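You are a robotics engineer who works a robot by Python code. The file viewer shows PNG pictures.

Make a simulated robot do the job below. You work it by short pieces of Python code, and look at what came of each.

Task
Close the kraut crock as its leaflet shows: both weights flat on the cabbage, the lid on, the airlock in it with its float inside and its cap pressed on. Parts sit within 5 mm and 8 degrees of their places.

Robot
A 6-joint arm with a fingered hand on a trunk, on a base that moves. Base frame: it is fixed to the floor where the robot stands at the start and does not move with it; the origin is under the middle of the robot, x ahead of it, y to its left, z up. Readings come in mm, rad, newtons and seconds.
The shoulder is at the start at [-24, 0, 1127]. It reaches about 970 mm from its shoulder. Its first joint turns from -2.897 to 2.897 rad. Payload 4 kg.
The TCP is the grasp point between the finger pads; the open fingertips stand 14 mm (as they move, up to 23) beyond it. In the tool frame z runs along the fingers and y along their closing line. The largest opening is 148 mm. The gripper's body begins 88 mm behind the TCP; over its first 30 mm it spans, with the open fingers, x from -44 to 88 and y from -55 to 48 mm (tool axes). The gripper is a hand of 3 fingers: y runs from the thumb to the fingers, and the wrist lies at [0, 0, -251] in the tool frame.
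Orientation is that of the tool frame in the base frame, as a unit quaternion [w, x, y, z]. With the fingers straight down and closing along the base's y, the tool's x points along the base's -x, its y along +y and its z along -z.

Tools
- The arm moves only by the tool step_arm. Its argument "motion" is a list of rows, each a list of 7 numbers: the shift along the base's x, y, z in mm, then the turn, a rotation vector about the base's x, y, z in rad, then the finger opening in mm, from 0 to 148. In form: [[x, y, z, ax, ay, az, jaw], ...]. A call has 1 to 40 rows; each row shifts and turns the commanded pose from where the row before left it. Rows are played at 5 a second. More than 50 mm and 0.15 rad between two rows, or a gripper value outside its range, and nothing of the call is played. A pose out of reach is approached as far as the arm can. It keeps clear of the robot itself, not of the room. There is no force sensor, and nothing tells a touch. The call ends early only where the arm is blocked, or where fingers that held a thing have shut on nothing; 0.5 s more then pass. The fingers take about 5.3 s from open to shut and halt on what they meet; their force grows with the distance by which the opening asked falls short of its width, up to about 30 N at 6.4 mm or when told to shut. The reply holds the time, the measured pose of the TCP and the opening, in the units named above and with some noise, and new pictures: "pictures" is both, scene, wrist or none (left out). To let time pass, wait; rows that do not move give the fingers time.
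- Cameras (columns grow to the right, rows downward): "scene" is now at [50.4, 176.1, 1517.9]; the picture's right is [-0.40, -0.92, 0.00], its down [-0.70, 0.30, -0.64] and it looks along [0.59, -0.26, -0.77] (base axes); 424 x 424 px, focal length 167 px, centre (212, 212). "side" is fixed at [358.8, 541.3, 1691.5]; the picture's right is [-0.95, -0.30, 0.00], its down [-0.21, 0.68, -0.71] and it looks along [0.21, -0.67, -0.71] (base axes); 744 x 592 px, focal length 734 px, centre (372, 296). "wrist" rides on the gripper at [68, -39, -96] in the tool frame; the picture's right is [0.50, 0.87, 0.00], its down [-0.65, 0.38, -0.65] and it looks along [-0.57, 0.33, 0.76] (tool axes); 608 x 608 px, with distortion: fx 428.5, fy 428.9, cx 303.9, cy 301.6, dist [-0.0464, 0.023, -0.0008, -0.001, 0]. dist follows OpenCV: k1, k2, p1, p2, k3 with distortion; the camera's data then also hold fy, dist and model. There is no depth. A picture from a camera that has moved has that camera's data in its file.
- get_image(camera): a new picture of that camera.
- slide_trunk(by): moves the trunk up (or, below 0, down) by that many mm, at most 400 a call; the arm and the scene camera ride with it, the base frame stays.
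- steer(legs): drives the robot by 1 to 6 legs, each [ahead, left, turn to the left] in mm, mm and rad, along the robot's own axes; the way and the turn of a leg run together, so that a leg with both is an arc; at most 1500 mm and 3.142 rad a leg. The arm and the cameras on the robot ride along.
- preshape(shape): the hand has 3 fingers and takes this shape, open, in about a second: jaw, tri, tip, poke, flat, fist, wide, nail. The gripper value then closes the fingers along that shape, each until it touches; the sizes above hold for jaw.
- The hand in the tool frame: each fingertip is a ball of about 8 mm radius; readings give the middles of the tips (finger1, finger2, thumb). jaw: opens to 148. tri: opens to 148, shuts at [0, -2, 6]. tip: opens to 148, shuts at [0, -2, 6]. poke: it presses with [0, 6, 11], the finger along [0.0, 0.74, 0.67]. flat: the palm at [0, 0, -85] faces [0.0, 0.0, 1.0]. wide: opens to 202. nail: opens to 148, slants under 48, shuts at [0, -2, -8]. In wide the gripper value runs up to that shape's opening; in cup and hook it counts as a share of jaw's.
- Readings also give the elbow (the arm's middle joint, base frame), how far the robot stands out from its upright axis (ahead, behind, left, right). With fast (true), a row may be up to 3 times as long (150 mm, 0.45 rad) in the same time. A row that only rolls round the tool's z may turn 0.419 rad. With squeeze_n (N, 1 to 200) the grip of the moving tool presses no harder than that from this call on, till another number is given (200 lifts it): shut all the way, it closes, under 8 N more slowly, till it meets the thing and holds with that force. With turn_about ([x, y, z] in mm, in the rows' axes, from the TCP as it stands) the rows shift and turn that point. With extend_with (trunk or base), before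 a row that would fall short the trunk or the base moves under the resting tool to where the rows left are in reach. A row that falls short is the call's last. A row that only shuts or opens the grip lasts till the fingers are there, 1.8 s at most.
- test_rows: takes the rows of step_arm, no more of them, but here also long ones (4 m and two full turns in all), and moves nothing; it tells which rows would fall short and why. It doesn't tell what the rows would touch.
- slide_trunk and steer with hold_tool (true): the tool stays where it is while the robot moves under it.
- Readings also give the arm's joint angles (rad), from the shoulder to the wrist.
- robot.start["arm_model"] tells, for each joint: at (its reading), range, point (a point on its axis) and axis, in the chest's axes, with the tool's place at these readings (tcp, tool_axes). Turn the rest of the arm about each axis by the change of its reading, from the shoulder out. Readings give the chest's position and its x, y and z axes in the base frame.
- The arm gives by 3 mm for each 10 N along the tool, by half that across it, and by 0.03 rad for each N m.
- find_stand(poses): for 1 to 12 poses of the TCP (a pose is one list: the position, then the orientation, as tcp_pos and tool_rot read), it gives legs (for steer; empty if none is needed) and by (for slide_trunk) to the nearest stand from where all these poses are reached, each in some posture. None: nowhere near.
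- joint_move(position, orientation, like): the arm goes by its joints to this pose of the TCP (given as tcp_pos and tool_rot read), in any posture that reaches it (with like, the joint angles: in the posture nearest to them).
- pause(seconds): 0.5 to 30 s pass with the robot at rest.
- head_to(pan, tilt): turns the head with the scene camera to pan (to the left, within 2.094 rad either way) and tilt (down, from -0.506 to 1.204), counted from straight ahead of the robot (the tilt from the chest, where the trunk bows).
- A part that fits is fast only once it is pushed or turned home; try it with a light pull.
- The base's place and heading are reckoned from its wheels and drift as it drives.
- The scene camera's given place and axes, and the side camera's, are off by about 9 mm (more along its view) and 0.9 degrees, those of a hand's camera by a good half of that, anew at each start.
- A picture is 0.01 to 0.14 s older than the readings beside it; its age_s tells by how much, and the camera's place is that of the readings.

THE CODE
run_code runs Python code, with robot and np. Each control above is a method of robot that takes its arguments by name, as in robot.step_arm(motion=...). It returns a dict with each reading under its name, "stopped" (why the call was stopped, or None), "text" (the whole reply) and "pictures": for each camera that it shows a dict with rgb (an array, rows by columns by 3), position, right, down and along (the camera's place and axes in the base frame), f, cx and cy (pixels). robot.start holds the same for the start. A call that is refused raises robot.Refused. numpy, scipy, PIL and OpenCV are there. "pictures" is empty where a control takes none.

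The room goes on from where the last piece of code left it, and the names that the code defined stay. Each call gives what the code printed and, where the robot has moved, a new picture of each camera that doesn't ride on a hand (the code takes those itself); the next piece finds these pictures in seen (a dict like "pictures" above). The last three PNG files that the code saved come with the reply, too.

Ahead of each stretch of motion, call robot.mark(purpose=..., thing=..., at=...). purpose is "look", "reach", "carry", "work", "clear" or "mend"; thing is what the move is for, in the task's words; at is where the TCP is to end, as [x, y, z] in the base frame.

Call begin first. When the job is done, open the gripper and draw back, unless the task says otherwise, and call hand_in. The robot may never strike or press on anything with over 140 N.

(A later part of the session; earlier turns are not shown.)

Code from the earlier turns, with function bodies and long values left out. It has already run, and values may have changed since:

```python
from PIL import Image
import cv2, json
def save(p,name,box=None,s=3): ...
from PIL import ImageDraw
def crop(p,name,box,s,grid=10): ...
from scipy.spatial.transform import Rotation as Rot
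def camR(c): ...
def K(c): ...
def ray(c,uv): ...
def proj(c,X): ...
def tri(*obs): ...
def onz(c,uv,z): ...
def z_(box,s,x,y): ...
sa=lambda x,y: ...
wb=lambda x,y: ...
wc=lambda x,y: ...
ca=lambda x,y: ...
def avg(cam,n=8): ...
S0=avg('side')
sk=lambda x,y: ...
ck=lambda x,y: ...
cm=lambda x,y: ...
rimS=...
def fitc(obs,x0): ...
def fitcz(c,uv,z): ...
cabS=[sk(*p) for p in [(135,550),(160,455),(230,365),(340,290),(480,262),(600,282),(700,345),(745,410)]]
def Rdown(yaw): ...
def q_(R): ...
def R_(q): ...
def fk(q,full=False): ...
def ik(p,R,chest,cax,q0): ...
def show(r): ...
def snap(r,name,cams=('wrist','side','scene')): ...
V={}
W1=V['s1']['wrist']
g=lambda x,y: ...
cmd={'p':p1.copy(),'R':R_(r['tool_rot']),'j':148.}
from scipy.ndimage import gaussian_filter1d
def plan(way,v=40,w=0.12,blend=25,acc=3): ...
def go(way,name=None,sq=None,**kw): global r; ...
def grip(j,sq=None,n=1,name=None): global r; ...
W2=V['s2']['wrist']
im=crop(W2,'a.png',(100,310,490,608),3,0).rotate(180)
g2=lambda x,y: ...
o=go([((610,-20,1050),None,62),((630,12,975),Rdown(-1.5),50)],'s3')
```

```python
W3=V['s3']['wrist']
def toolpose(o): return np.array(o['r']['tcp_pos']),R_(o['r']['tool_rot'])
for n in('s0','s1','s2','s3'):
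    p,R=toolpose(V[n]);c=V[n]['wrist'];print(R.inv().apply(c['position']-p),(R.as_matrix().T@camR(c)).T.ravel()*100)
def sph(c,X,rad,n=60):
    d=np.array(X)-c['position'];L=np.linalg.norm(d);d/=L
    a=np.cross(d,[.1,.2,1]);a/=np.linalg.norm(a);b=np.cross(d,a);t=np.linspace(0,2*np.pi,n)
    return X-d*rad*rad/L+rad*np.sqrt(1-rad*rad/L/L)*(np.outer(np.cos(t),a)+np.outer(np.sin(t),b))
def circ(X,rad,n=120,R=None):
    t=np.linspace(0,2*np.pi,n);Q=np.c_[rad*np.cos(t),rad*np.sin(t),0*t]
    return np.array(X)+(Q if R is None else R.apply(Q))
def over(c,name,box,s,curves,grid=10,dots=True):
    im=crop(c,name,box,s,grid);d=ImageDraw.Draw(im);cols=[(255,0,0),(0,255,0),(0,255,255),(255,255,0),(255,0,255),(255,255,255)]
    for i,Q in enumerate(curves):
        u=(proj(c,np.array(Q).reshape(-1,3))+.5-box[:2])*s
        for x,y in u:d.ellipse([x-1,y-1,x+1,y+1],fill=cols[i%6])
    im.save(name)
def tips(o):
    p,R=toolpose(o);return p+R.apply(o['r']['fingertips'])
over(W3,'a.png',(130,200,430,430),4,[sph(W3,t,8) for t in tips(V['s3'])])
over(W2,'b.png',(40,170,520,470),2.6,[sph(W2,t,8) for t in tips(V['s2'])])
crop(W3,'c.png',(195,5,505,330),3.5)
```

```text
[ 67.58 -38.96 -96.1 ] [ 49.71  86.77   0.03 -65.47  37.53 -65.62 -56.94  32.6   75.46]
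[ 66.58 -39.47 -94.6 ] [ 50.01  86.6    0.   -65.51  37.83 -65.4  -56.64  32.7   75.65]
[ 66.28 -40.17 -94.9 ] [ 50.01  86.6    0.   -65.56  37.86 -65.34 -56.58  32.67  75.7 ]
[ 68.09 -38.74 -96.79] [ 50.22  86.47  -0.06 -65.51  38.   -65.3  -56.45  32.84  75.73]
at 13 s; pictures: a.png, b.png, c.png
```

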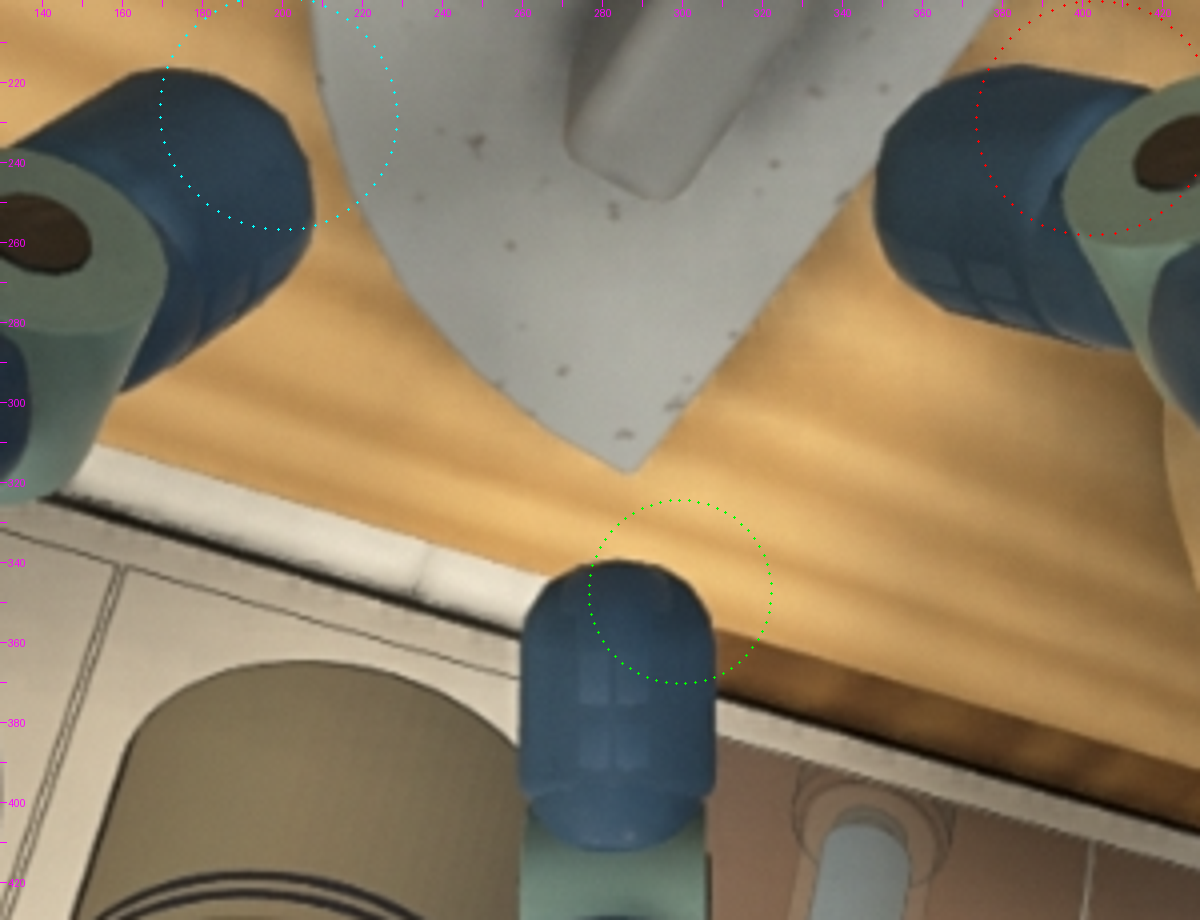

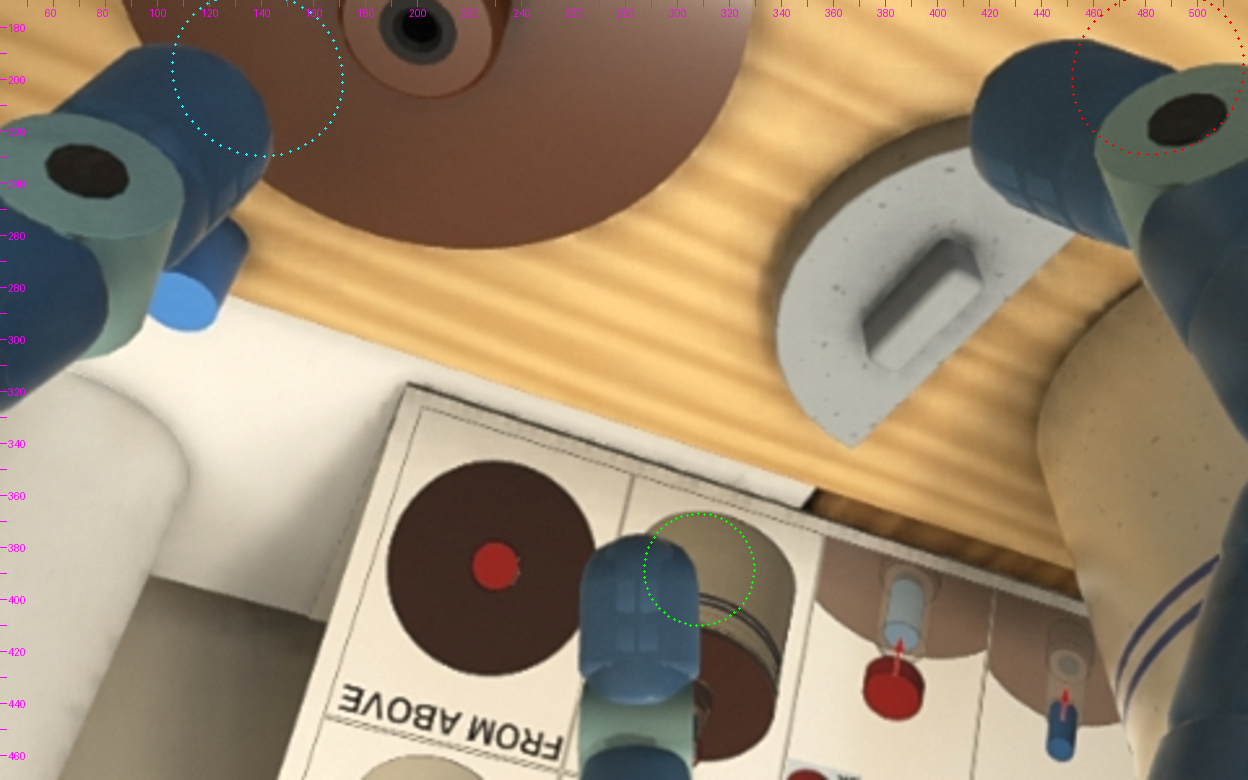

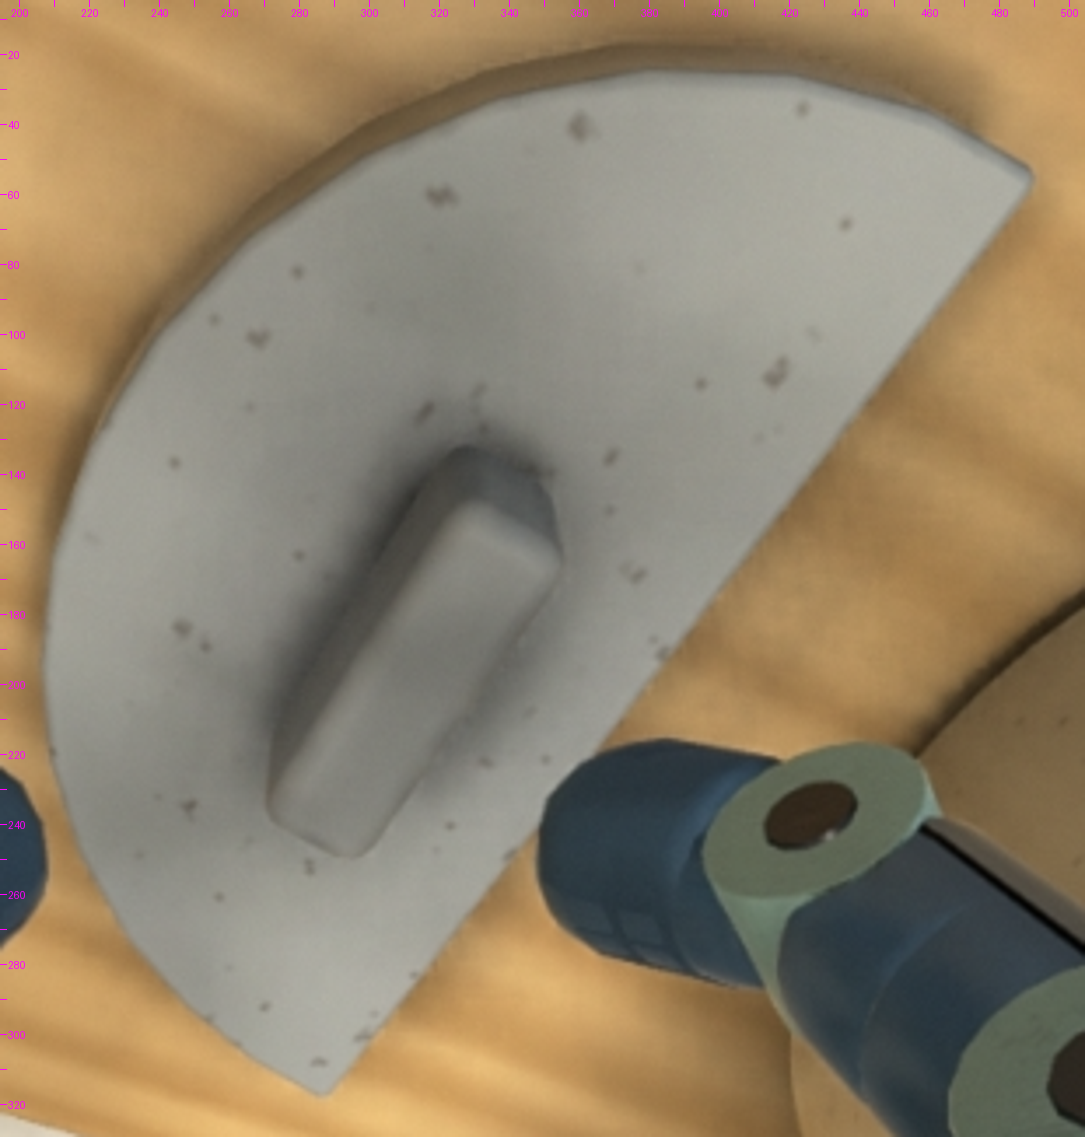

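```python
from scipy.ndimage import map_coordinates, gaussian_filter
th=np.radians(40.87);u30=np.array([np.cos(np.pi/6),-.5,0])
MR=np.array([[.5,np.cos(np.pi/6),0],-u30*np.cos(th)+[0,0,-np.sin(th)],-u30*np.sin(th)+[0,0,np.cos(th)]]).T
Mp=78*u30+[0,0,-96]
def tool(o):
    c=o['wrist'];R=camR(c)@MR.T;return c['position']-R@Mp,Rot.from_matrix(R)
for n in('s0','s1','s2','s3'):print(n,tool(V[n])[0],V[n]['r']['tcp_pos'],np.degrees((tool(V[n])[1]*Rdown(0).inv()).as_rotvec()))
def adj(c,x):
    R=camR(c);o=dict(c);o['position']=c['position']+R@x[:3];R=R@Rot.from_rotvec(np.radians(x[3:6])).as_matrix()
    o['right'],o['down'],o['along']=R.T;return o
def snapedge(c,uv,nrm,L=3,sig=.7):
    key='_g%g'%sig
    if key not in c:c[key]=gaussian_filter(c['rgb'].astype(float),(sig,sig,0))
    I=c[key];s=np.arange(-L,L+.01,.125);out=[];st=[]
    for p,n in zip(uv,nrm):
        t=np.array([-n[1],n[0]]);pr=0
        for k in(-1,0,1):
            q=p+k*t+np.outer(s,n);pr=pr+np.array([map_coordinates(I[...,ch],[q[:,1],q[:,0]],order=1,mode='nearest') for ch in range(3)])/3
        gr=np.linalg.norm(gaussian_filter1d(pr,4,axis=1,order=1,mode='nearest'),axis=0)*8
        i=gr.argmax();out.append(p+s[i]*n);st.append(gr[i])
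    return np.array(out),np.array(st)
def snappts(c,uv,L=2.5):
    uv=np.array(uv,float);t=np.gradient(uv,axis=0);t/=np.linalg.norm(t,axis=1)[:,None]
    return snapedge(c,uv,np.c_[-t[:,1],t[:,0]],L)[0]
a3=lambda L:snappts(W3,[z_((130,200),4,*p) for p in L]);a2=lambda L:snappts(W2,[z_((40,170),2.6,*p) for p in L])
TIP=[('s3',2,a3([(165,68),(215,75),(260,95),(295,135),(312,185),(310,235),(290,275)])),
('s3',0,a3([(1020,65),(965,74),(915,102),(882,145),(874,200),(890,255),(925,297)])),
('s3',1,a3([(522,635),(540,595),(575,569),(620,559),(665,569),(700,600),(714,640)])),
('s2',2,a2([(175,43),(215,52),(250,78),(270,120),(268,165)])),
('s2',0,a2([(1078,39),(1030,47),(990,75),(971,120),(978,165)])),
('s2',1,a2([(581,590),(595,555),(640,534),(680,550),(698,590)]))]
def onplane(c,uv,P0,n):
    d=np.atleast_2d(ray(c,uv));return c['position']+d*(((P0-c['position'])@n)/(d@n))[:,None]
def ortho(c,P0,e1,e2,w,h,res):
    a,b=np.meshgrid(np.arange(0,w,res),np.arange(0,h,res));X=P0+a[...,None]*e1+b[...,None]*e2
    u=proj(c,X.reshape(-1,3)).reshape(*a.shape,2).astype(np.float32)
    return cv2.remap(c['rgb'],u[...,0],u[...,1],cv2.INTER_CUBIC),u
A_=np.array([904.,311.8,1108]);B_=np.array([955,-109.6,1108]);C_=np.array([807.7,-124,851])
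e1=(B_-A_)/np.linalg.norm(B_-A_);e2=C_-B_;e2-=e1*(e2@e1);e2/=np.linalg.norm(e2)
OR={k:ortho(c,A_-10*e1-10*e2,e1,e2,445,325,.8) for k,c in(('s1',W1),('s2',W2),('s3',W3),('S',S0))}
Image.fromarray(np.vstack([np.hstack([OR['s1'][0],OR['s2'][0]]),np.hstack([OR['s3'][0],OR['S'][0]])])).save('a.png')
```

```text
s0 [ 236.91 -342.29 1164.49] [236.6, -342.2, 1164.2] [ 0.06 -0.13 -0.07]
s1 [ 371.33 -402.09 1164.06] [370.4, -401.6, 1165.5] [-0.01  0.02  0.12]
s2 [ 529.96 -139.22 1108.8 ] [528.8, -138.0, 1110.0] [-0.04  0.06  0.12]
s3 [629.8   12.83 973.35] [630.6, 12.4, 972.7] [-0.13  0.22 -1.23]
at 13 s; pictures: a.png
```

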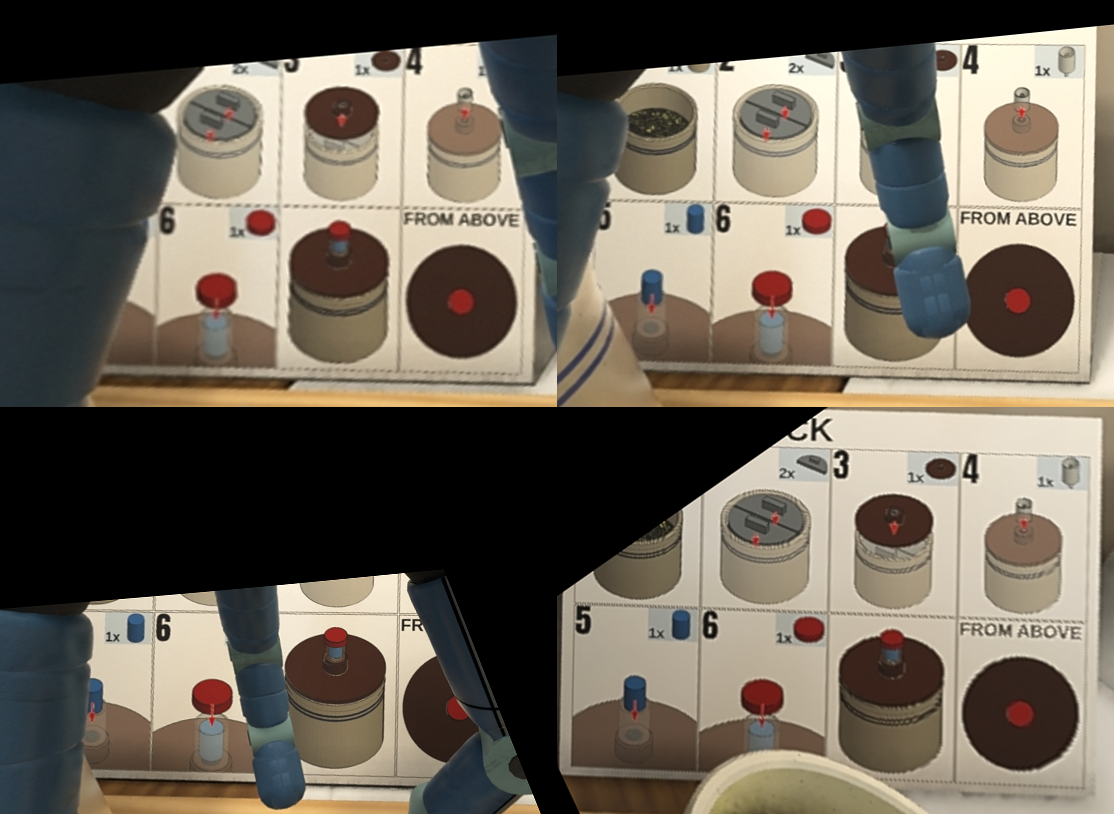

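```python
CAL={'m':np.zeros(6),'S':np.zeros(6),'v':{}}
def cam(n,own=True):
    if n=='S':return adj(S0,CAL['S'])
    c=adj(V[n]['wrist'],CAL['m'])
    return adj(c,CAL['v'][n]) if own and n in CAL['v'] else c
def side(n): return adj(V[n]['side'],CAL['S'])
def basis(n):
    a=np.cross(n,[0.3,1,0.01]);a/=np.linalg.norm(a);return a,np.cross(n,a)
def patch(c,X,n,h,res):
    a,b=basis(n);im,u=ortho(c,X-h*res*(a+b),a,b,(2*h+.5)*res,(2*h+.5)*res,res);return im.astype(np.float32),u
def match(f,n,srch=6,thr=.9):
    c0=cam(f['ref']);c=cam(n);X=onplane(c0,f['obs'][f['ref']],f['X'],f['n'])[0];res=f['res'];h=f['h'];s=int(srch/res)
    if (X-c['position'])@c['along']<30:return None
    u=proj(c,X);H,Wd=c['rgb'].shape[:2]
    if not(8<u[0]<Wd-8 and 8<u[1]<H-8):return None
    t,_=patch(c0,X,f['n'],h,res);I,_=patch(c,X,f['n'],h+s,res)
    t=cv2.GaussianBlur(t,(0,0),1);I=cv2.GaussianBlur(I,(0,0),1)
    M=cv2.matchTemplate(I,t,cv2.TM_CCOEFF_NORMED);j,i=np.unravel_index(M.argmax(),M.shape)
    if M[j,i]<thr or min(i,j)==0 or max(i,j)>=2*s:return None
    pk=lambda a,b,c_:.5*(a-c_)/(a-2*b+c_)
    a,b=basis(f['n']);return proj(c,X+res*((i-s+pk(*M[j,i-1:i+2]))*a+(j-s+pk(*M[j-1:j+2,i]))*b))
FE=[]
def seed(ref,P0,e1,e2,w,h,res,N,hh,mask=None,tag='',md=14,q=.03):
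    c=cam(ref);im,u=ortho(c,P0,e1,e2,w,h,res)
    cs=cv2.goodFeaturesToTrack(cv2.GaussianBlur(cv2.cvtColor(im,cv2.COLOR_RGB2GRAY),(0,0),1),N,q,md,blockSize=7,mask=mask).reshape(-1,2)
    for x,y in cs:
        X=P0+res*(x*e1+y*e2);uv=proj(c,X)
        if min(uv)<12 or uv[1]>c['rgb'].shape[0]-12:continue
        FE.append({'X':X,'n':np.cross(e1,e2),'ref':ref,'obs':{ref:uv},'res':res,'h':hh,'tag':tag})
def matchall(views,tags,srch=6,thr=.9):
    for n in views:
        k=0
        for f in FE:
            if f['tag'] in tags and n!=f['ref'] and 'res' in f:
                u=match(f,n,srch,thr);f['obs'].pop(n,None)
                if u is not None:f['obs'][n]=u;k+=1
        print(n,k,end='; ')
    print()
seed('S',A_+5*e1+25*e2,e1,e2,410,250,.8,150,14,tag='leaf')
ex,ey=np.array([1.,0,0]),np.array([0,1.,0])
m=np.zeros((160,320),np.uint8);cv2.ellipse(m,(160,160),(140,140),0,180,360,255,-1);m[145:]=0;m[60:130,95:240]=0
seed('s3',np.array([556,-31,884.]),ex,ey,160,80,.5,25,10,mask=m,tag='w1',md=12,q=.02)
matchall(['s1','s2','s3'],['leaf'],16,.85);matchall(['s1','s2','S'],['w1'],8,.88)
FE.append({'X':np.array([620,-177,906.]),'obs':{'S':sa(519,627),'s1':g(577.5,581),'s2':g(321,291)},'tag':'lid','ref':'S'})
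FE.append({'X':np.array([760,-213,900.]),'obs':{'S':sa(129,466),'s1':g(451.5,653),'s2':g(177,456)},'tag':'float','ref':'S'})
FE.append({'X':np.array([540,-362,886.]),'obs':{'S':sa(925,341),'s1':g(409,390)},'tag':'w2','ref':'S'})
FE.append({'X':np.array([693,-326,886.]),'obs':{'S':sa(446,319),'s1':g(366,554)},'tag':'w2','ref':'S'})
g3=lambda x,y:z_((195,5),3.5,x,y)
FE.append({'X':np.array([555,50,886.]),'obs':{'S':sk(861,325),'s3':g3(1036,181)},'tag':'w1','ref':'S'})
from scipy.sparse import lil_matrix
def tipnom(n,i):
    t=np.array(V[n]['r']['fingertips']);rr=np.linalg.norm(t[:,:2],axis=1).mean();a=np.radians([30,150,270][i]);return np.array([rr*np.cos(a),rr*np.sin(a),6.1])
def BA(sp=.5,sr=.08,prune=2.0):
  for it in range(3):
    Fs=[f for f in FE if len(f['obs'])>=2];vs=sorted({n for f in Fs for n in f['obs']}-{'S'})
    ob={n:([i for i,f in enumerate(Fs) if n in f['obs']],np.array([f['obs'][n] for f in Fs if n in f['obs']])) for n in vs+['S']}
    k0=13+6*len(vs)
    x0=np.r_[CAL['m'],CAL['S'],CAL.get('rt',8),np.concatenate([CAL['v'].get(n,np.zeros(6)) for n in vs]),np.concatenate([f['X'] for f in Fs])]
    cm0=dict(W3);cm0['position']=Mp;cm0['right'],cm0['down'],cm0['along']=MR.T
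    def setx(x):
        CAL['m']=x[:6];CAL['S']=x[6:12];CAL['rt']=x[12]
        for i,n in enumerate(vs):CAL['v'][n]=x[13+6*i:19+6*i]
    def fun(x,parts=False):
        setx(x);X=x[k0:].reshape(-1,3);o=[(proj(cam(n),X[ob[n][0]])-ob[n][1]).ravel()/.35 for n in ob]
        ct=adj(cm0,x[:6]);tp=np.concatenate([np.linalg.norm(np.cross(tipnom(n,i)-ct['position'],ray(ct,uv)),axis=1)-x[12] for n,i,uv in TIP])
        pr=np.r_[x[:3]/5,x[3:6]/.5,x[6:9]/12,x[9:12]/1,(x[12]-8)/.3,(x[13:k0].reshape(-1,6)/([sp]*3+[sr]*3)).ravel()]
        if parts:return o,tp
        o=np.concatenate(o);o=np.sign(o)*np.sqrt(8*(np.sqrt(1+o*o/4)-1))
        return np.r_[o,tp/.4,pr]
    x=x0.copy();rowf=np.concatenate([np.repeat(ob[n][0],2) for n in ob]);no=len(rowf)
    for gn in range(12):
        f0=fun(x);Jm=np.zeros((len(f0),len(x)))
        for k in range(k0):
            d=x.copy();d[k]+=1e-4;Jm[:,k]=(fun(d)-f0)/1e-4
        for a in range(3):
            d=x.copy();d[k0+a::3]+=1e-4;Jm[np.arange(no),k0+3*rowf+a]=((fun(d)-f0)/1e-4)[:no]
        Hh=Jm.T@Jm+1e-6*np.eye(len(x));dx=-np.linalg.solve(Hh,Jm.T@f0);st=1
        while st>.01 and (fun(x+st*dx)**2).sum()>(f0**2).sum():st/=2
        x=x+st*dx
        if np.abs(st*dx[:k0]).max()<2e-3:break
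    o,tp=fun(x,True)
    for f,X in zip(Fs,x[k0:].reshape(-1,3)):
        if np.linalg.norm(f['X']-X)<25:f['X']=X
    bad=0
    for n,e in zip(ob,o):
        e=np.linalg.norm(e.reshape(-1,2),axis=1)*.35
        for i,ee in zip(ob[n][0],e):
            if ee>prune and n!=Fs[i]['ref']:Fs[i]['obs'].pop(n);bad+=1
    if not bad:break
  sd=np.sqrt(np.diag(np.linalg.inv(Hh)))
  print('mount',CAL['m'],'+-',sd[:6],'\nside',CAL['S'],'+-',sd[6:12],'rt',x[12],'tip rms',tp.std())
  for n,e in zip(ob,o):print(n,len(e)//2,round(e.std()*.35,2),CAL['v'].get(n,''))
BA()
matchall(['s1','s2','s3'],['leaf'],4,.88);matchall(['s1','s2','S'],['w1'],3,.88);BA(prune=1.2)
```

```text
s1 57; s2 62; s3 22; 
s1 6; s2 4; S 2; 
mount [ 7.   -5.1  -2.51  0.02  0.09  0.24] +- [0.35 0.4  0.54 0.15 0.14 0.15] 
side [ 2.65  4.28 -1.77 -0.11 -0.07  0.25] +- [4.17 3.34 2.43 0.19 0.24 0.14] rt 8.594882187914601 tip rms 0.3045923136397191
s1 64 0.19 [-0.09  0.07  0.29 -0.01  0.01  0.01]
s2 62 0.14 [ 0.23 -0.1  -0.61 -0.    0.   -0.02]
s3 26 0.09 [-0.15  0.03  0.33  0.03 -0.01  0.02]
S 82 0.22 
s1 53; s2 57; s3 20; 
s1 4; s2 4; S 1; 
mount [ 6.95 -5.09 -2.51  0.02  0.11  0.24] +- [0.35 0.4  0.54 0.15 0.14 0.15] 
side [ 4.61  3.73 -0.44 -0.15 -0.18  0.28] +- [4.17 3.35 2.44 0.19 0.24 0.14] rt 8.594984977447538 tip rms 0.30487134096383645
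s1 61 0.19 [-0.07  0.05  0.23 -0.01  0.01  0.01]
s2 62 0.13 [ 0.21 -0.09 -0.49 -0.    0.01 -0.02]
s3 26 0.11 [-0.14  0.05  0.27  0.03 -0.02  0.02]
S 82 0.2
at 13 s; pictures: none, as the robot has not moved
```

```python
for f in FE:
    if f['tag']!='leaf' and len(f['obs'])>1:print(f['tag'],list(f['obs']),f['X'])
c3,c2,c1,cS=cam('s3'),cam('s2'),cam('s1'),cam('S')
print('handle corners',tri((c3,g3(266,816)),(c2,g2(326,646))),tri((c3,g3(470,490)),(c2,g2(530,438))),tri((c3,g3(571,556)),(c2,g2(591,475))),tri((c3,g3(356,866)),(c2,g2(385,682))),sep='\n')
print('far corner',tri((c3,g3(322,1100)),(c2,g2(288,858))))
zw=np.mean([f['X'][2] for f in FE if f['tag']=='w1' and len(f['obs'])>1]);print(zw)
arc=snappts(c3,[g3(*p) for p in [(250,1050),(170,980),(100,875),(57,765),(44,660),(55,550),(110,415),(200,290),(300,200),(430,127),(570,83),(720,72),(860,93),(980,140)]])
print('arc',fitcz(c3,arc,zw));print('chord',onz(c3,snappts(c3,[g3(*p) for p in [(1000,225),(850,415),(700,615),(450,940),(360,1055)]]),zw))
rimS=snappts(S0,rimS,1.5);cabS=snappts(S0,cabS,1.5)
for z in(1010,1015,1020,1025):print(z,fitcz(cS,rimS,z))
for z in(950,955,960,965):print(z,fitcz(cS,cabS,z))
crop(c3,'a.png',(400,100,608,608),2.2)
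```

```text
w1 ['s3', 's1', 's2', 'S'] [604.87  -8.61 883.18]
w1 ['s3', 's1'] [652.8   45.1  881.41]
w1 ['s3', 's1', 's2'] [596.45  -8.13 883.06]
w1 ['s3', 's1', 's2'] [602.31  38.02 883.83]
w1 ['s3', 's2'] [608.87  44.35 883.89]
lid ['S', 's1', 's2'] [ 613.16 -171.04  903.78]
float ['S', 's1', 's2'] [ 754.26 -206.89  896.25]
w2 ['S', 's1'] [ 533.8  -357.41  880.26]
w2 ['S', 's1'] [ 689.36 -320.09  881.52]
w1 ['S', 's3'] [548.55  59.3  882.94]
handle corners
(array([650.71,  15.66, 904.07]), array([0.19, 0.19]))
(array([602.06,  16.82, 905.24]), array([0.03, 0.03]))
(array([604.45,  31.67, 901.52]), array([0.34, 0.34]))
(array([653.94,  30.24, 901.16]), array([0.01, 0.01]))
far corner (array([707.95,  52.31, 884.44]), array([0.01, 0.01]))
883.0512078258456
arc (array([628.74,  59.29,  80.13]), np.float64(0.20648538008894973))
chord [[553.87  58.99 883.05]
 [578.54  58.13 883.05]
 [608.27  56.99 883.05]
 [669.85  54.53 883.05]
 [697.2   53.68 883.05]]
1010 (array([620.08, 191.81,  88.49]), np.float64(0.32350155622016596))
1015 (array([618.11, 194.4 ,  87.83]), np.float64(0.32112000191858936))
1020 (array([616.15, 196.98,  87.18]), np.float64(0.31873844761701514))
1025 (array([614.19, 199.56,  86.53]), np.float64(0.31635689331545097))
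950 (array([618.48, 195.14,  87.72]), np.float64(1.0026909812122495))
955 (array([616.69, 197.49,  87.13]), np.float64(0.9959085408299477))
960 (array([614.9 , 199.85,  86.54]), np.float64(0.9891261004476468))
965 (array([613.1 , 202.2 ,  85.94]), np.float64(0.9823436600653424))
at 13 s; pictures: a.png
```

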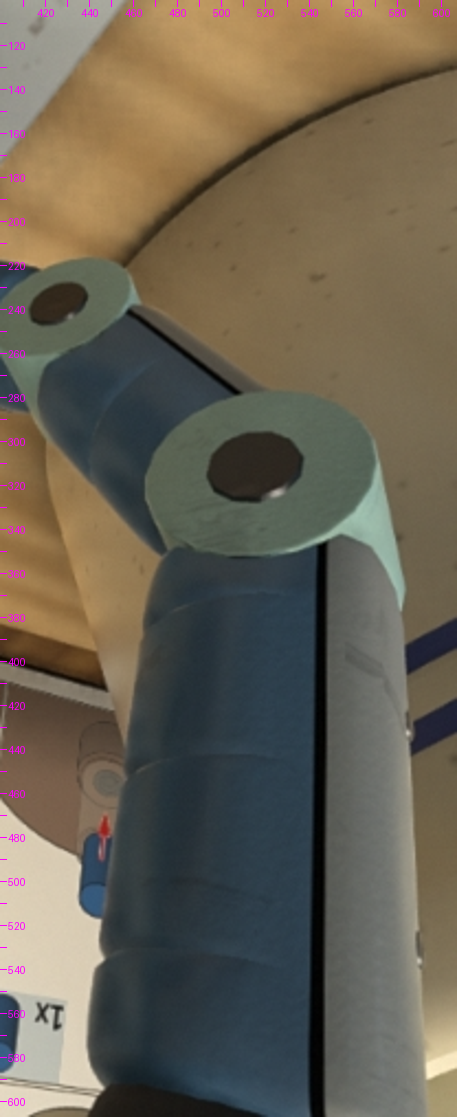

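```python
o=go([((627.8,27.5,935),Rdown(-2.4),44),((627.8,27.8,902),None,44,18)],'s4',v=30)
print(tool(o)[0])
c=cam('s4')
def wmodel(C,ang,z):
    R=Rot.from_euler('z',ang,degrees=True);t=np.linspace(np.pi+.04,2*np.pi-.04,80)
    a=np.c_[80.1*np.cos(t),80.1*np.sin(t),0*t];b=np.linspace([-80,-3,0],[80,-3,0],50)
    k=[[-25,-43,20],[25,-43,20],[25,-29,20],[-25,-29,20],[-25,-43,20]];h=np.vstack([np.linspace(k[i],k[i+1],12) for i in range(4)])
    return [R.apply(q)+[*C,z] for q in(a,b,h)]
over(c,'a.png',(0,0,608,608),1.8,wmodel((628.7,59.3),-2.15,883.2))
```

```text
7 rows; cmd [627.8  27.8 902. ] err [-0.5  0.   1. ] rot err deg [-0.23  0.    0.11]
{'stopped': None, 'clock': 14.3, 'tcp_pos': [627.3, 27.8, 903.0], 'tool_rot': [0.0, 0.02, 1.0, -0.002], 'width': 43.7, 'fingertips': [[25.9, 14.9, 6.6], [-25.6, 14.9, 6.4], [-0.2, -30.0, 5.6]], 'joint angles': [-0.168, 0.571, 0.0, 1.724, -0.035, 0.717, -1.337], 'robot x, y, heading': [131.7, -57.6, 0.001], 'chest position': [79.0, -59.1, 1131.2]}
[628.55  27.61 902.88]
at 16 s; pictures: scene, side, a.png
```

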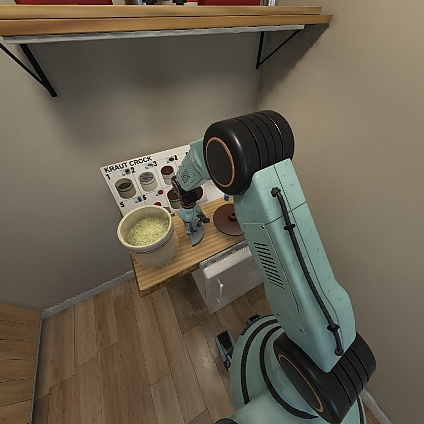

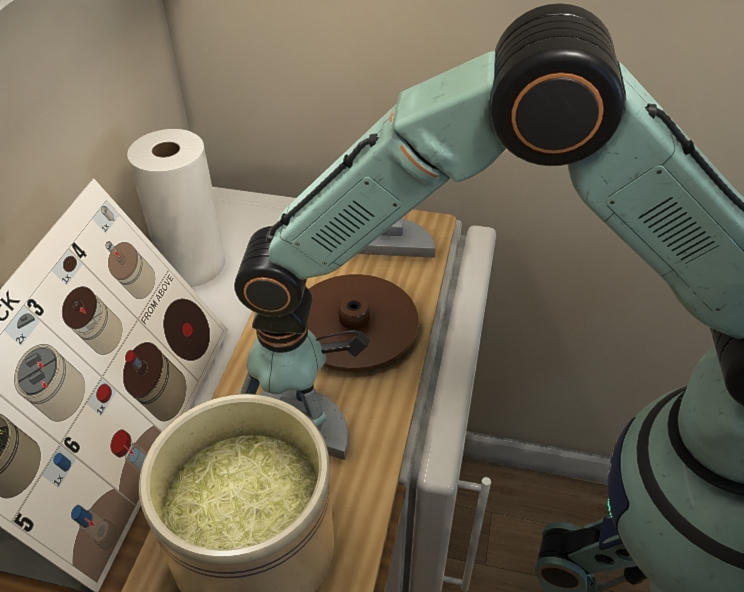

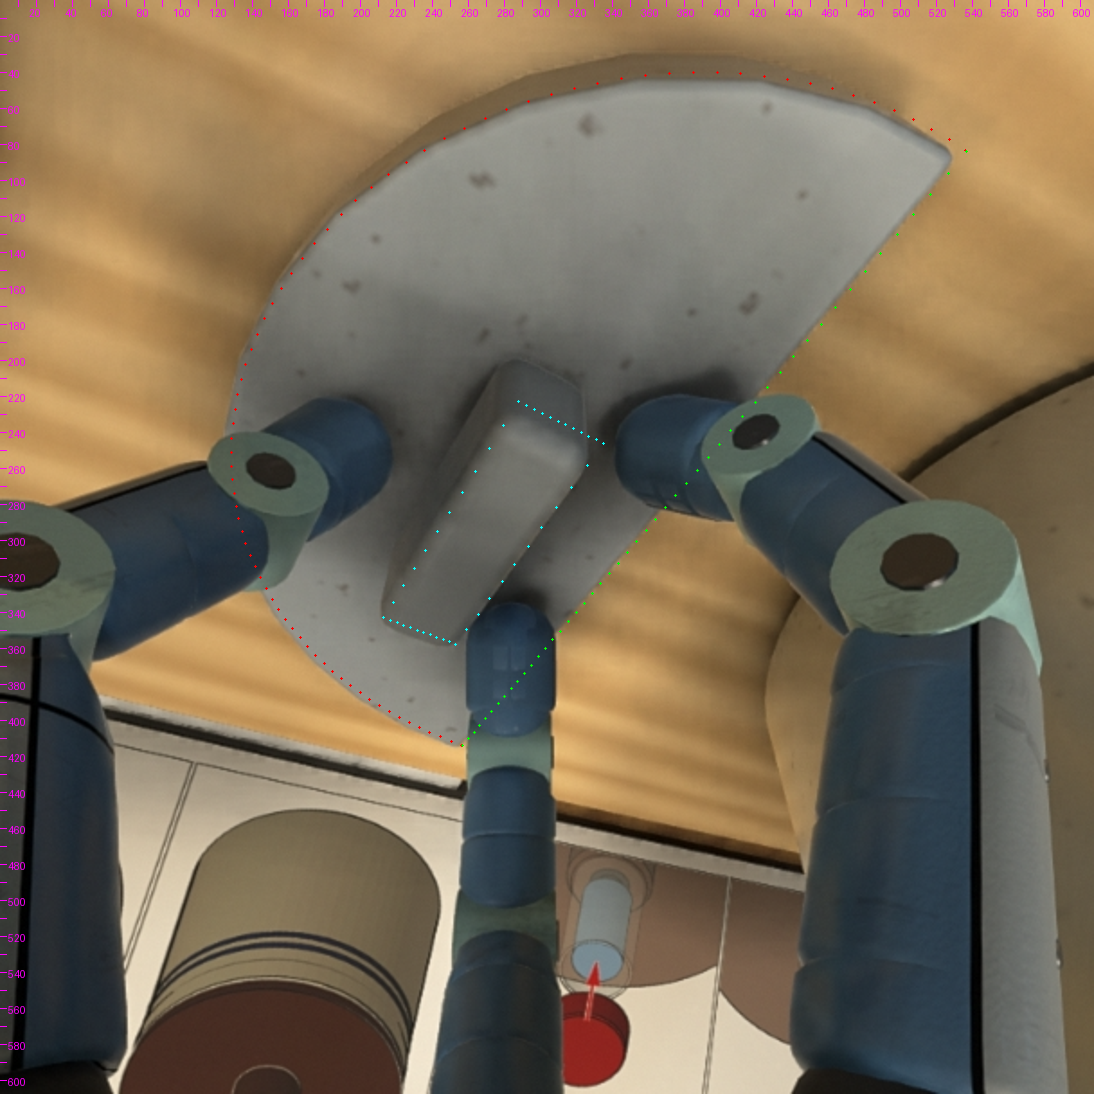

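```python
matchall(['s4'],['leaf','w1'],4,.85);BA(prune=1.5)
c3,c2,c4=cam('s3'),cam('s2'),cam('s4')
g4=lambda x,y:(x/1.8-.5,y/1.8-.5)
for a,b in [((580,127),(588,124)),((441,196),(481,180)),((802,109),(767,107)),((846,224),(802,195)),((776,374),(750,302)),((259,339),(351,287)),((297,272),(376,238))]:print(tri((c3,g3(*a)),(c4,g4(*b))))
print([f['X'] for f in FE if f['tag']=='w1' and 's4' in f['obs']])
print(tri((c3,g3(266,816)),(c2,g2(326,646)),(c4,g4(379,617))),tri((c3,g3(470,495)),(c2,g2(530,438)),(c4,g4(517,417))),tri((c3,g3(571,556)),(c2,g2(591,475)),(c4,g4(596,453))),tri((c3,g3(356,866)),(c2,g2(385,682)),(c4,g4(451,652))),sep='\n')
```

```text
s4 7; 
mount [ 7.19 -5.31 -2.43 -0.06  0.01  0.18] +- [0.32 0.36 0.54 0.13 0.13 0.14] 
side [ 5.2   5.04 -0.26 -0.06 -0.23  0.37] +- [4.09 3.14 2.24 0.18 0.24 0.13] rt 8.598844036650382 tip rms 0.3010046266039389
s1 61 0.19 [-0.03  0.01  0.22 -0.    0.02  0.02]
s2 62 0.13 [ 0.18 -0.03 -0.47 -0.01 -0.   -0.01]
s3 27 0.16 [-0.44  0.27  0.45  0.   -0.04  0.03]
s4 5 0.19 [ 0.28 -0.24 -0.21  0.02  0.02 -0.04]
S 82 0.2 
(array([568.87,  10.68, 889.7 ]), array([0.16, 0.16]))
(array([581.7 ,   1.51, 888.16]), array([0.07, 0.07]))
(array([556.67,  31.18, 884.8 ]), array([0.31, 0.31]))
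(array([563.23,  42.77, 883.92]), array([0.37, 0.37]))
(array([580.  ,  46.56, 882.36]), array([0.25, 0.25]))
(array([604.67,  -9.24, 886.68]), array([0.08, 0.08]))
(array([596.49,  -8.47, 885.73]), array([0.02, 0.02]))
[array([582.16,   1.73, 886.7 ])]
(array([651.06,  15.05, 904.35]), array([0.45, 0.22, 0.6 ]))
(array([603.68,  17.76, 903.48]), array([0.42, 0.06, 0.44]))
(array([605.28,  31.8 , 901.06]), array([0.34, 0.42, 0.23]))
(array([653.48,  29.16, 903.44]), array([0.27, 0.54, 0.53]))
at 16 s; pictures: none, as the robot has not moved
```

```python
def fuse(o):
    if 'raw' in o:return
    o['raw']=dict(o['wrist']);p,R=tool(o);p2,R2=toolpose(o);p=(p+p2)/2;R=Rot.concatenate([R,R2]).mean()
    c=dict(o['wrist']);c['position']=p+R.apply(Mp);c['right'],c['down'],c['along']=(R.as_matrix()@MR).T;o['wrist']=c
for o in V.values():fuse(o)
_snap=snap
def snap(r,name):
    o=_snap(r,name);fuse(o);p,R=tool(o);print('fused',p,'tilt',np.degrees((R*cmd['R'].inv()).as_rotvec()));return o
BA(sp=.5,sr=.07,prune=1.5)
r=robot.step_arm(motion=[[0.3,0,-2.2,0,0,0,38],[0,0,0,0,0,0,0],[0,0,0,0,0,0,0]],squeeze_n=200);cmd['p']+=[.3,0,-2.2];cmd['j']=0;show(r)
o=snap(r,'s5')
over(cam('s5'),'a.png',(0,0,608,608),1.8,wmodel((628.9,59.2),-2.15,883.2))
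```

```text
mount [ 7.44 -5.14 -2.47  0.01 -0.09  0.14] +- [0.3  0.35 0.54 0.12 0.12 0.14] 
side [ 4.54  7.1  -1.21  0.06 -0.19  0.39] +- [4.07 3.1  2.22 0.17 0.24 0.12] rt 8.590874342041214 tip rms 0.30431746395690357
s1 61 0.19 [ 0.03  0.01  0.13 -0.01  0.02  0.02]
s2 62 0.13 [-0.09 -0.08 -0.24  0.02 -0.03 -0.01]
s3 27 0.16 [-0.09  0.17  0.19  0.01 -0.   -0.01]
s4 5 0.19 [ 0.13 -0.09 -0.08  0.    0.01 -0.01]
S 82 0.2 
{'stopped': None, 'clock': 19.2, 'tcp_pos': [627.7, 28.5, 901.1], 'tool_rot': [0.0, 0.02, 1.0, -0.002], 'width': 30.0, 'fingertips': [[5.4, 7.3, -1.2], [-5.6, 7.4, -0.4], [0.0, -19.8, 3.8]], 'joint angles': [-0.168, 0.576, 0.0, 1.724, -0.035, 0.712, -1.337], 'robot x, y, heading': [131.7, -57.6, 0.001], 'chest position': [79.1, -58.9, 1131.1]}
fused [627.25  28.8  900.23] tilt [-0.09 -0.01  0.18]
at 20 s; pictures: scene, side, a.png
```

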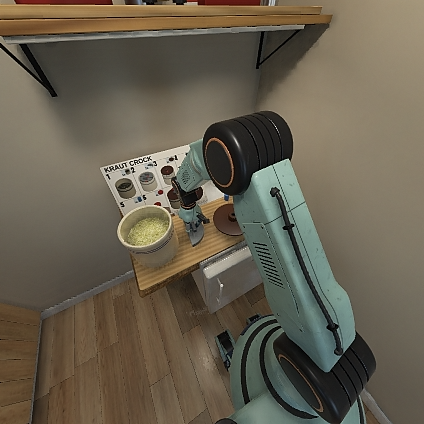

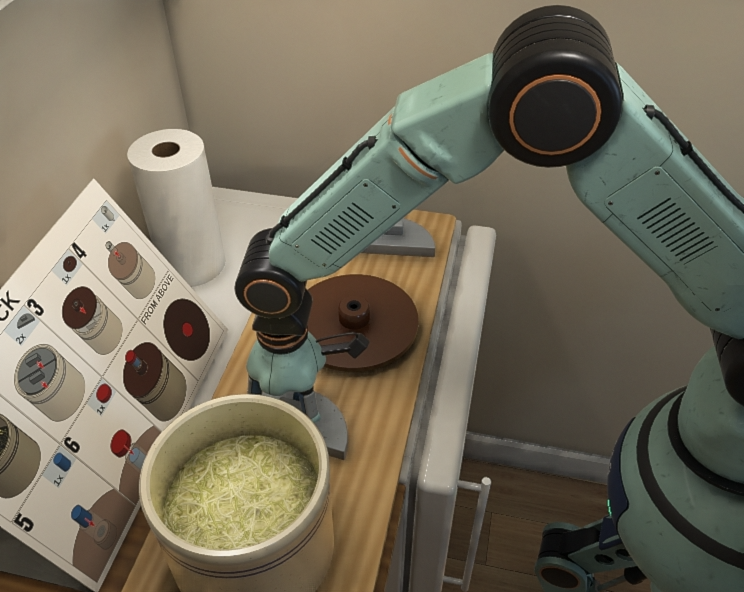

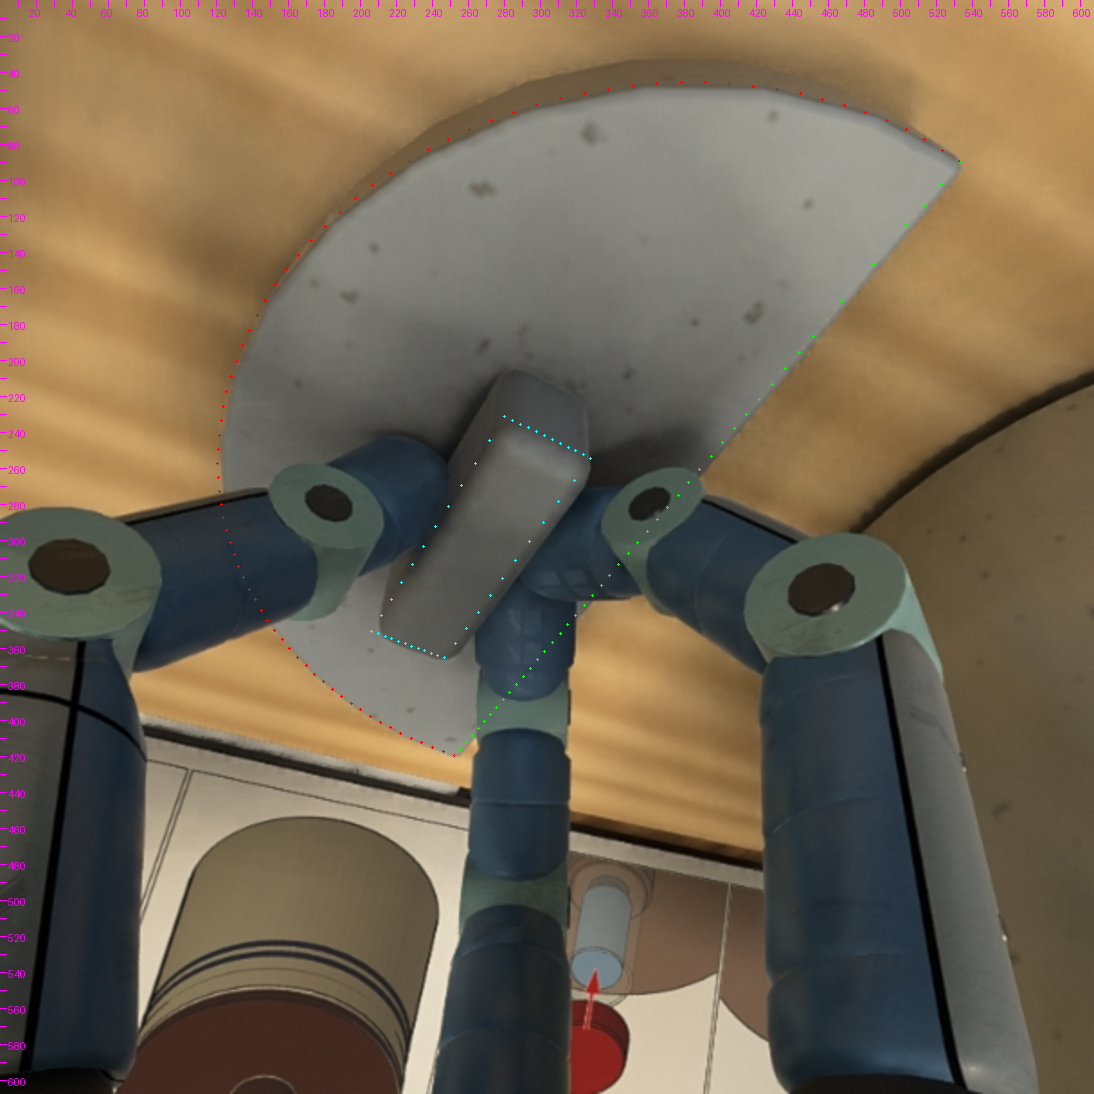

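```python
robot.mark(purpose='mend',thing='first weight',at=[628,28,899])
r=robot.step_arm(motion=[[0,0,0,0,0,0,34],[0,0,-1,0,0,0,34],[0,0,0,0,0,0,16],[0,0,0,0,0,0,16]],squeeze_n=18);cmd['p']+=[0,0,-1];cmd['j']=16;show(r)
o=snap(r,'s6')
over(cam('s6'),'a.png',(0,0,608,608),1.8,wmodel((628.9,59.2),-2.15,883.2))
```

```text
{'stopped': None, 'clock': 21.5, 'tcp_pos': [627.9, 28.7, 901.0], 'tool_rot': [0.001, 0.02, 1.0, -0.003], 'width': 25.9, 'fingertips': [[6.6, 7.6, 2.0], [-5.9, 7.1, 1.8], [0.0, -19.8, 3.8]], 'joint angles': [-0.169, 0.576, 0.0, 1.723, -0.042, 0.714, -1.33], 'robot x, y, heading': [131.7, -57.7, 0.001], 'chest position': [79.0, -58.9, 1131.1]}
fused [627.87  28.78 900.01] tilt [-0.29 -0.12  0.14]
at 22 s; pictures: scene, side, a.png
```

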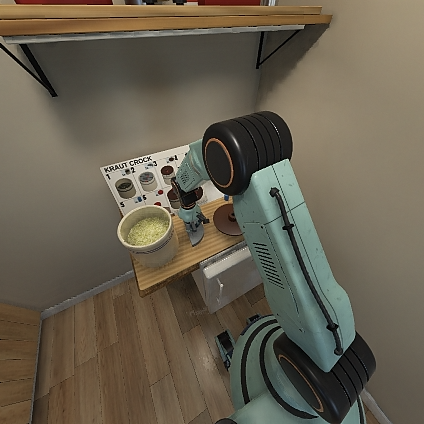

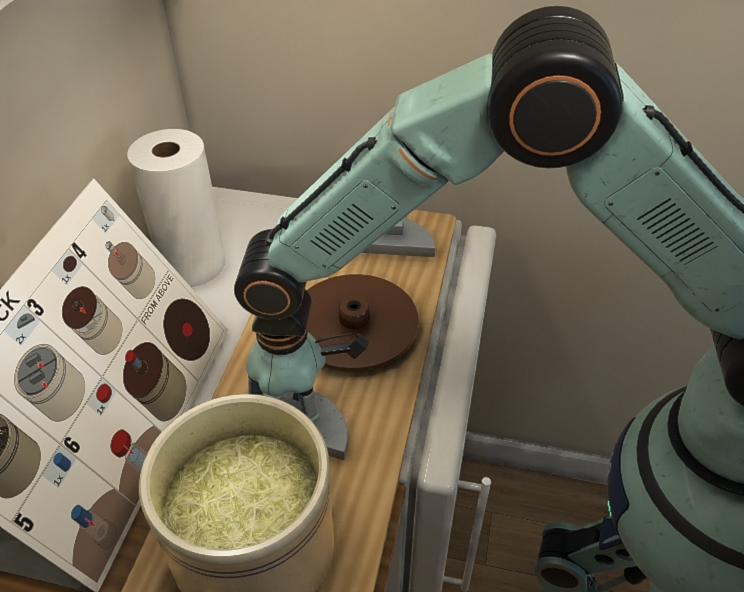

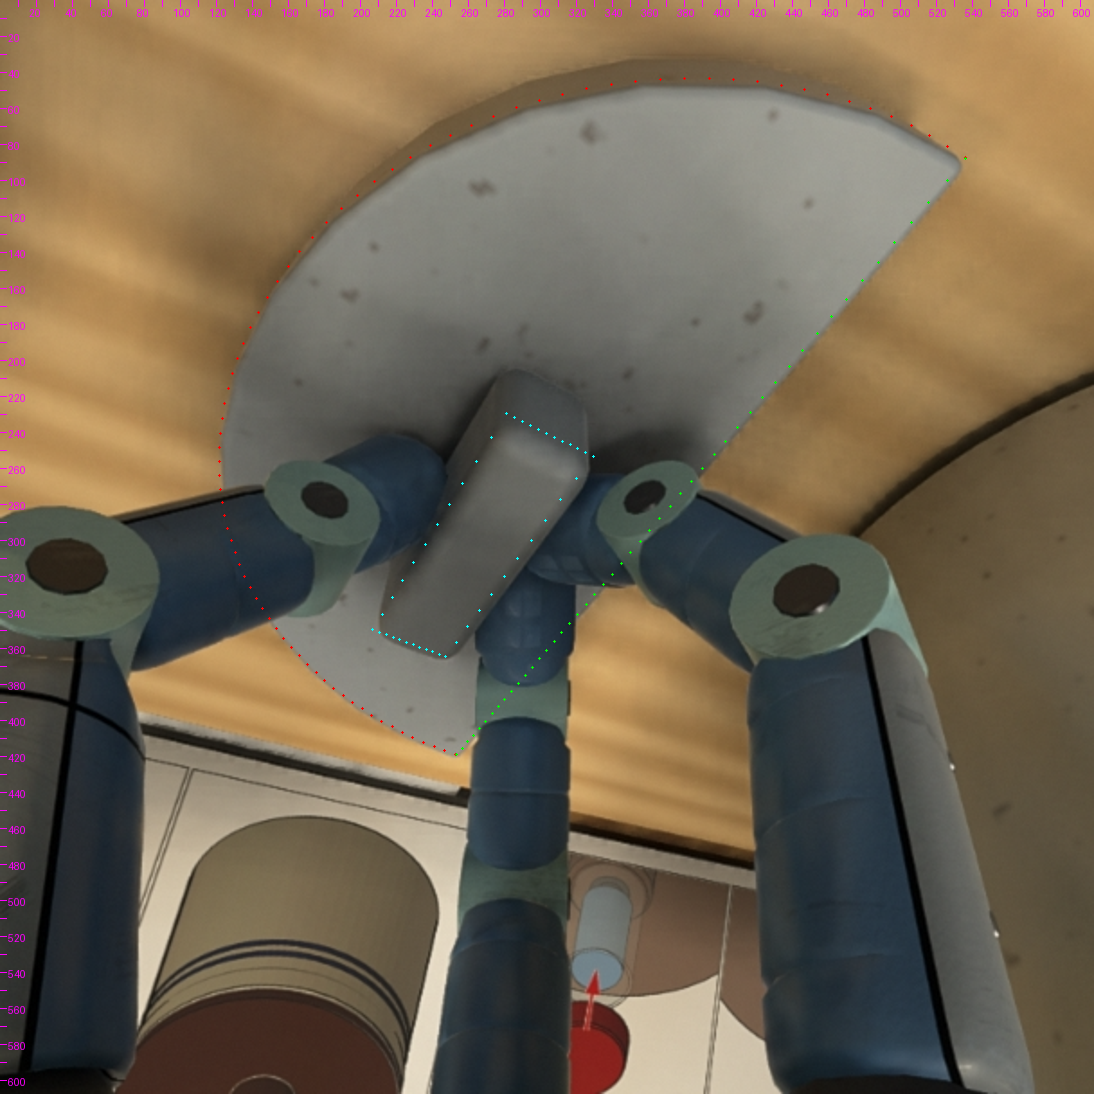

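```python
robot.mark(purpose='carry',thing='first weight',at=[647,197,990])
o=go([(cmd['p']+[0,0,30],None,None)],'s7',v=10,acc=2)
def rel(n0,n1,Q):
    p0,R0=tool(V[n0]);p1,R1=tool(V[n1]);return p1+(R1*R0.inv()).apply(np.array(Q)-p0)
over(cam('s7'),'a.png',(0,0,608,608),1.8,[rel('s5','s7',q) for q in wmodel((628.9,59.2),-2.15,883.2)])
```

```text
5 rows; cmd [628.1  27.8 928.8] err [-0.6 -0.1 -0.9] rot err deg [0.   0.11 0.11]
{'stopped': None, 'clock': 23.1, 'tcp_pos': [627.5, 27.7, 927.9], 'tool_rot': [-0.001, 0.02, 1.0, 0.0], 'width': 23.9, 'fingertips': [[7.8, 5.1, 2.1], [-6.1, 6.7, 2.2], [0.9, -20.6, 5.1]], 'joint angles': [-0.168, 0.527, 0.0, 1.716, -0.03, 0.77, -1.342], 'robot x, y, heading': [131.7, -57.6, 0.001], 'chest position': [79.7, -58.9, 1131.1]}
fused [627.66  27.86 928.15] tilt [0.03 0.15 0.12]
at 23 s; pictures: scene, side, a.png
```

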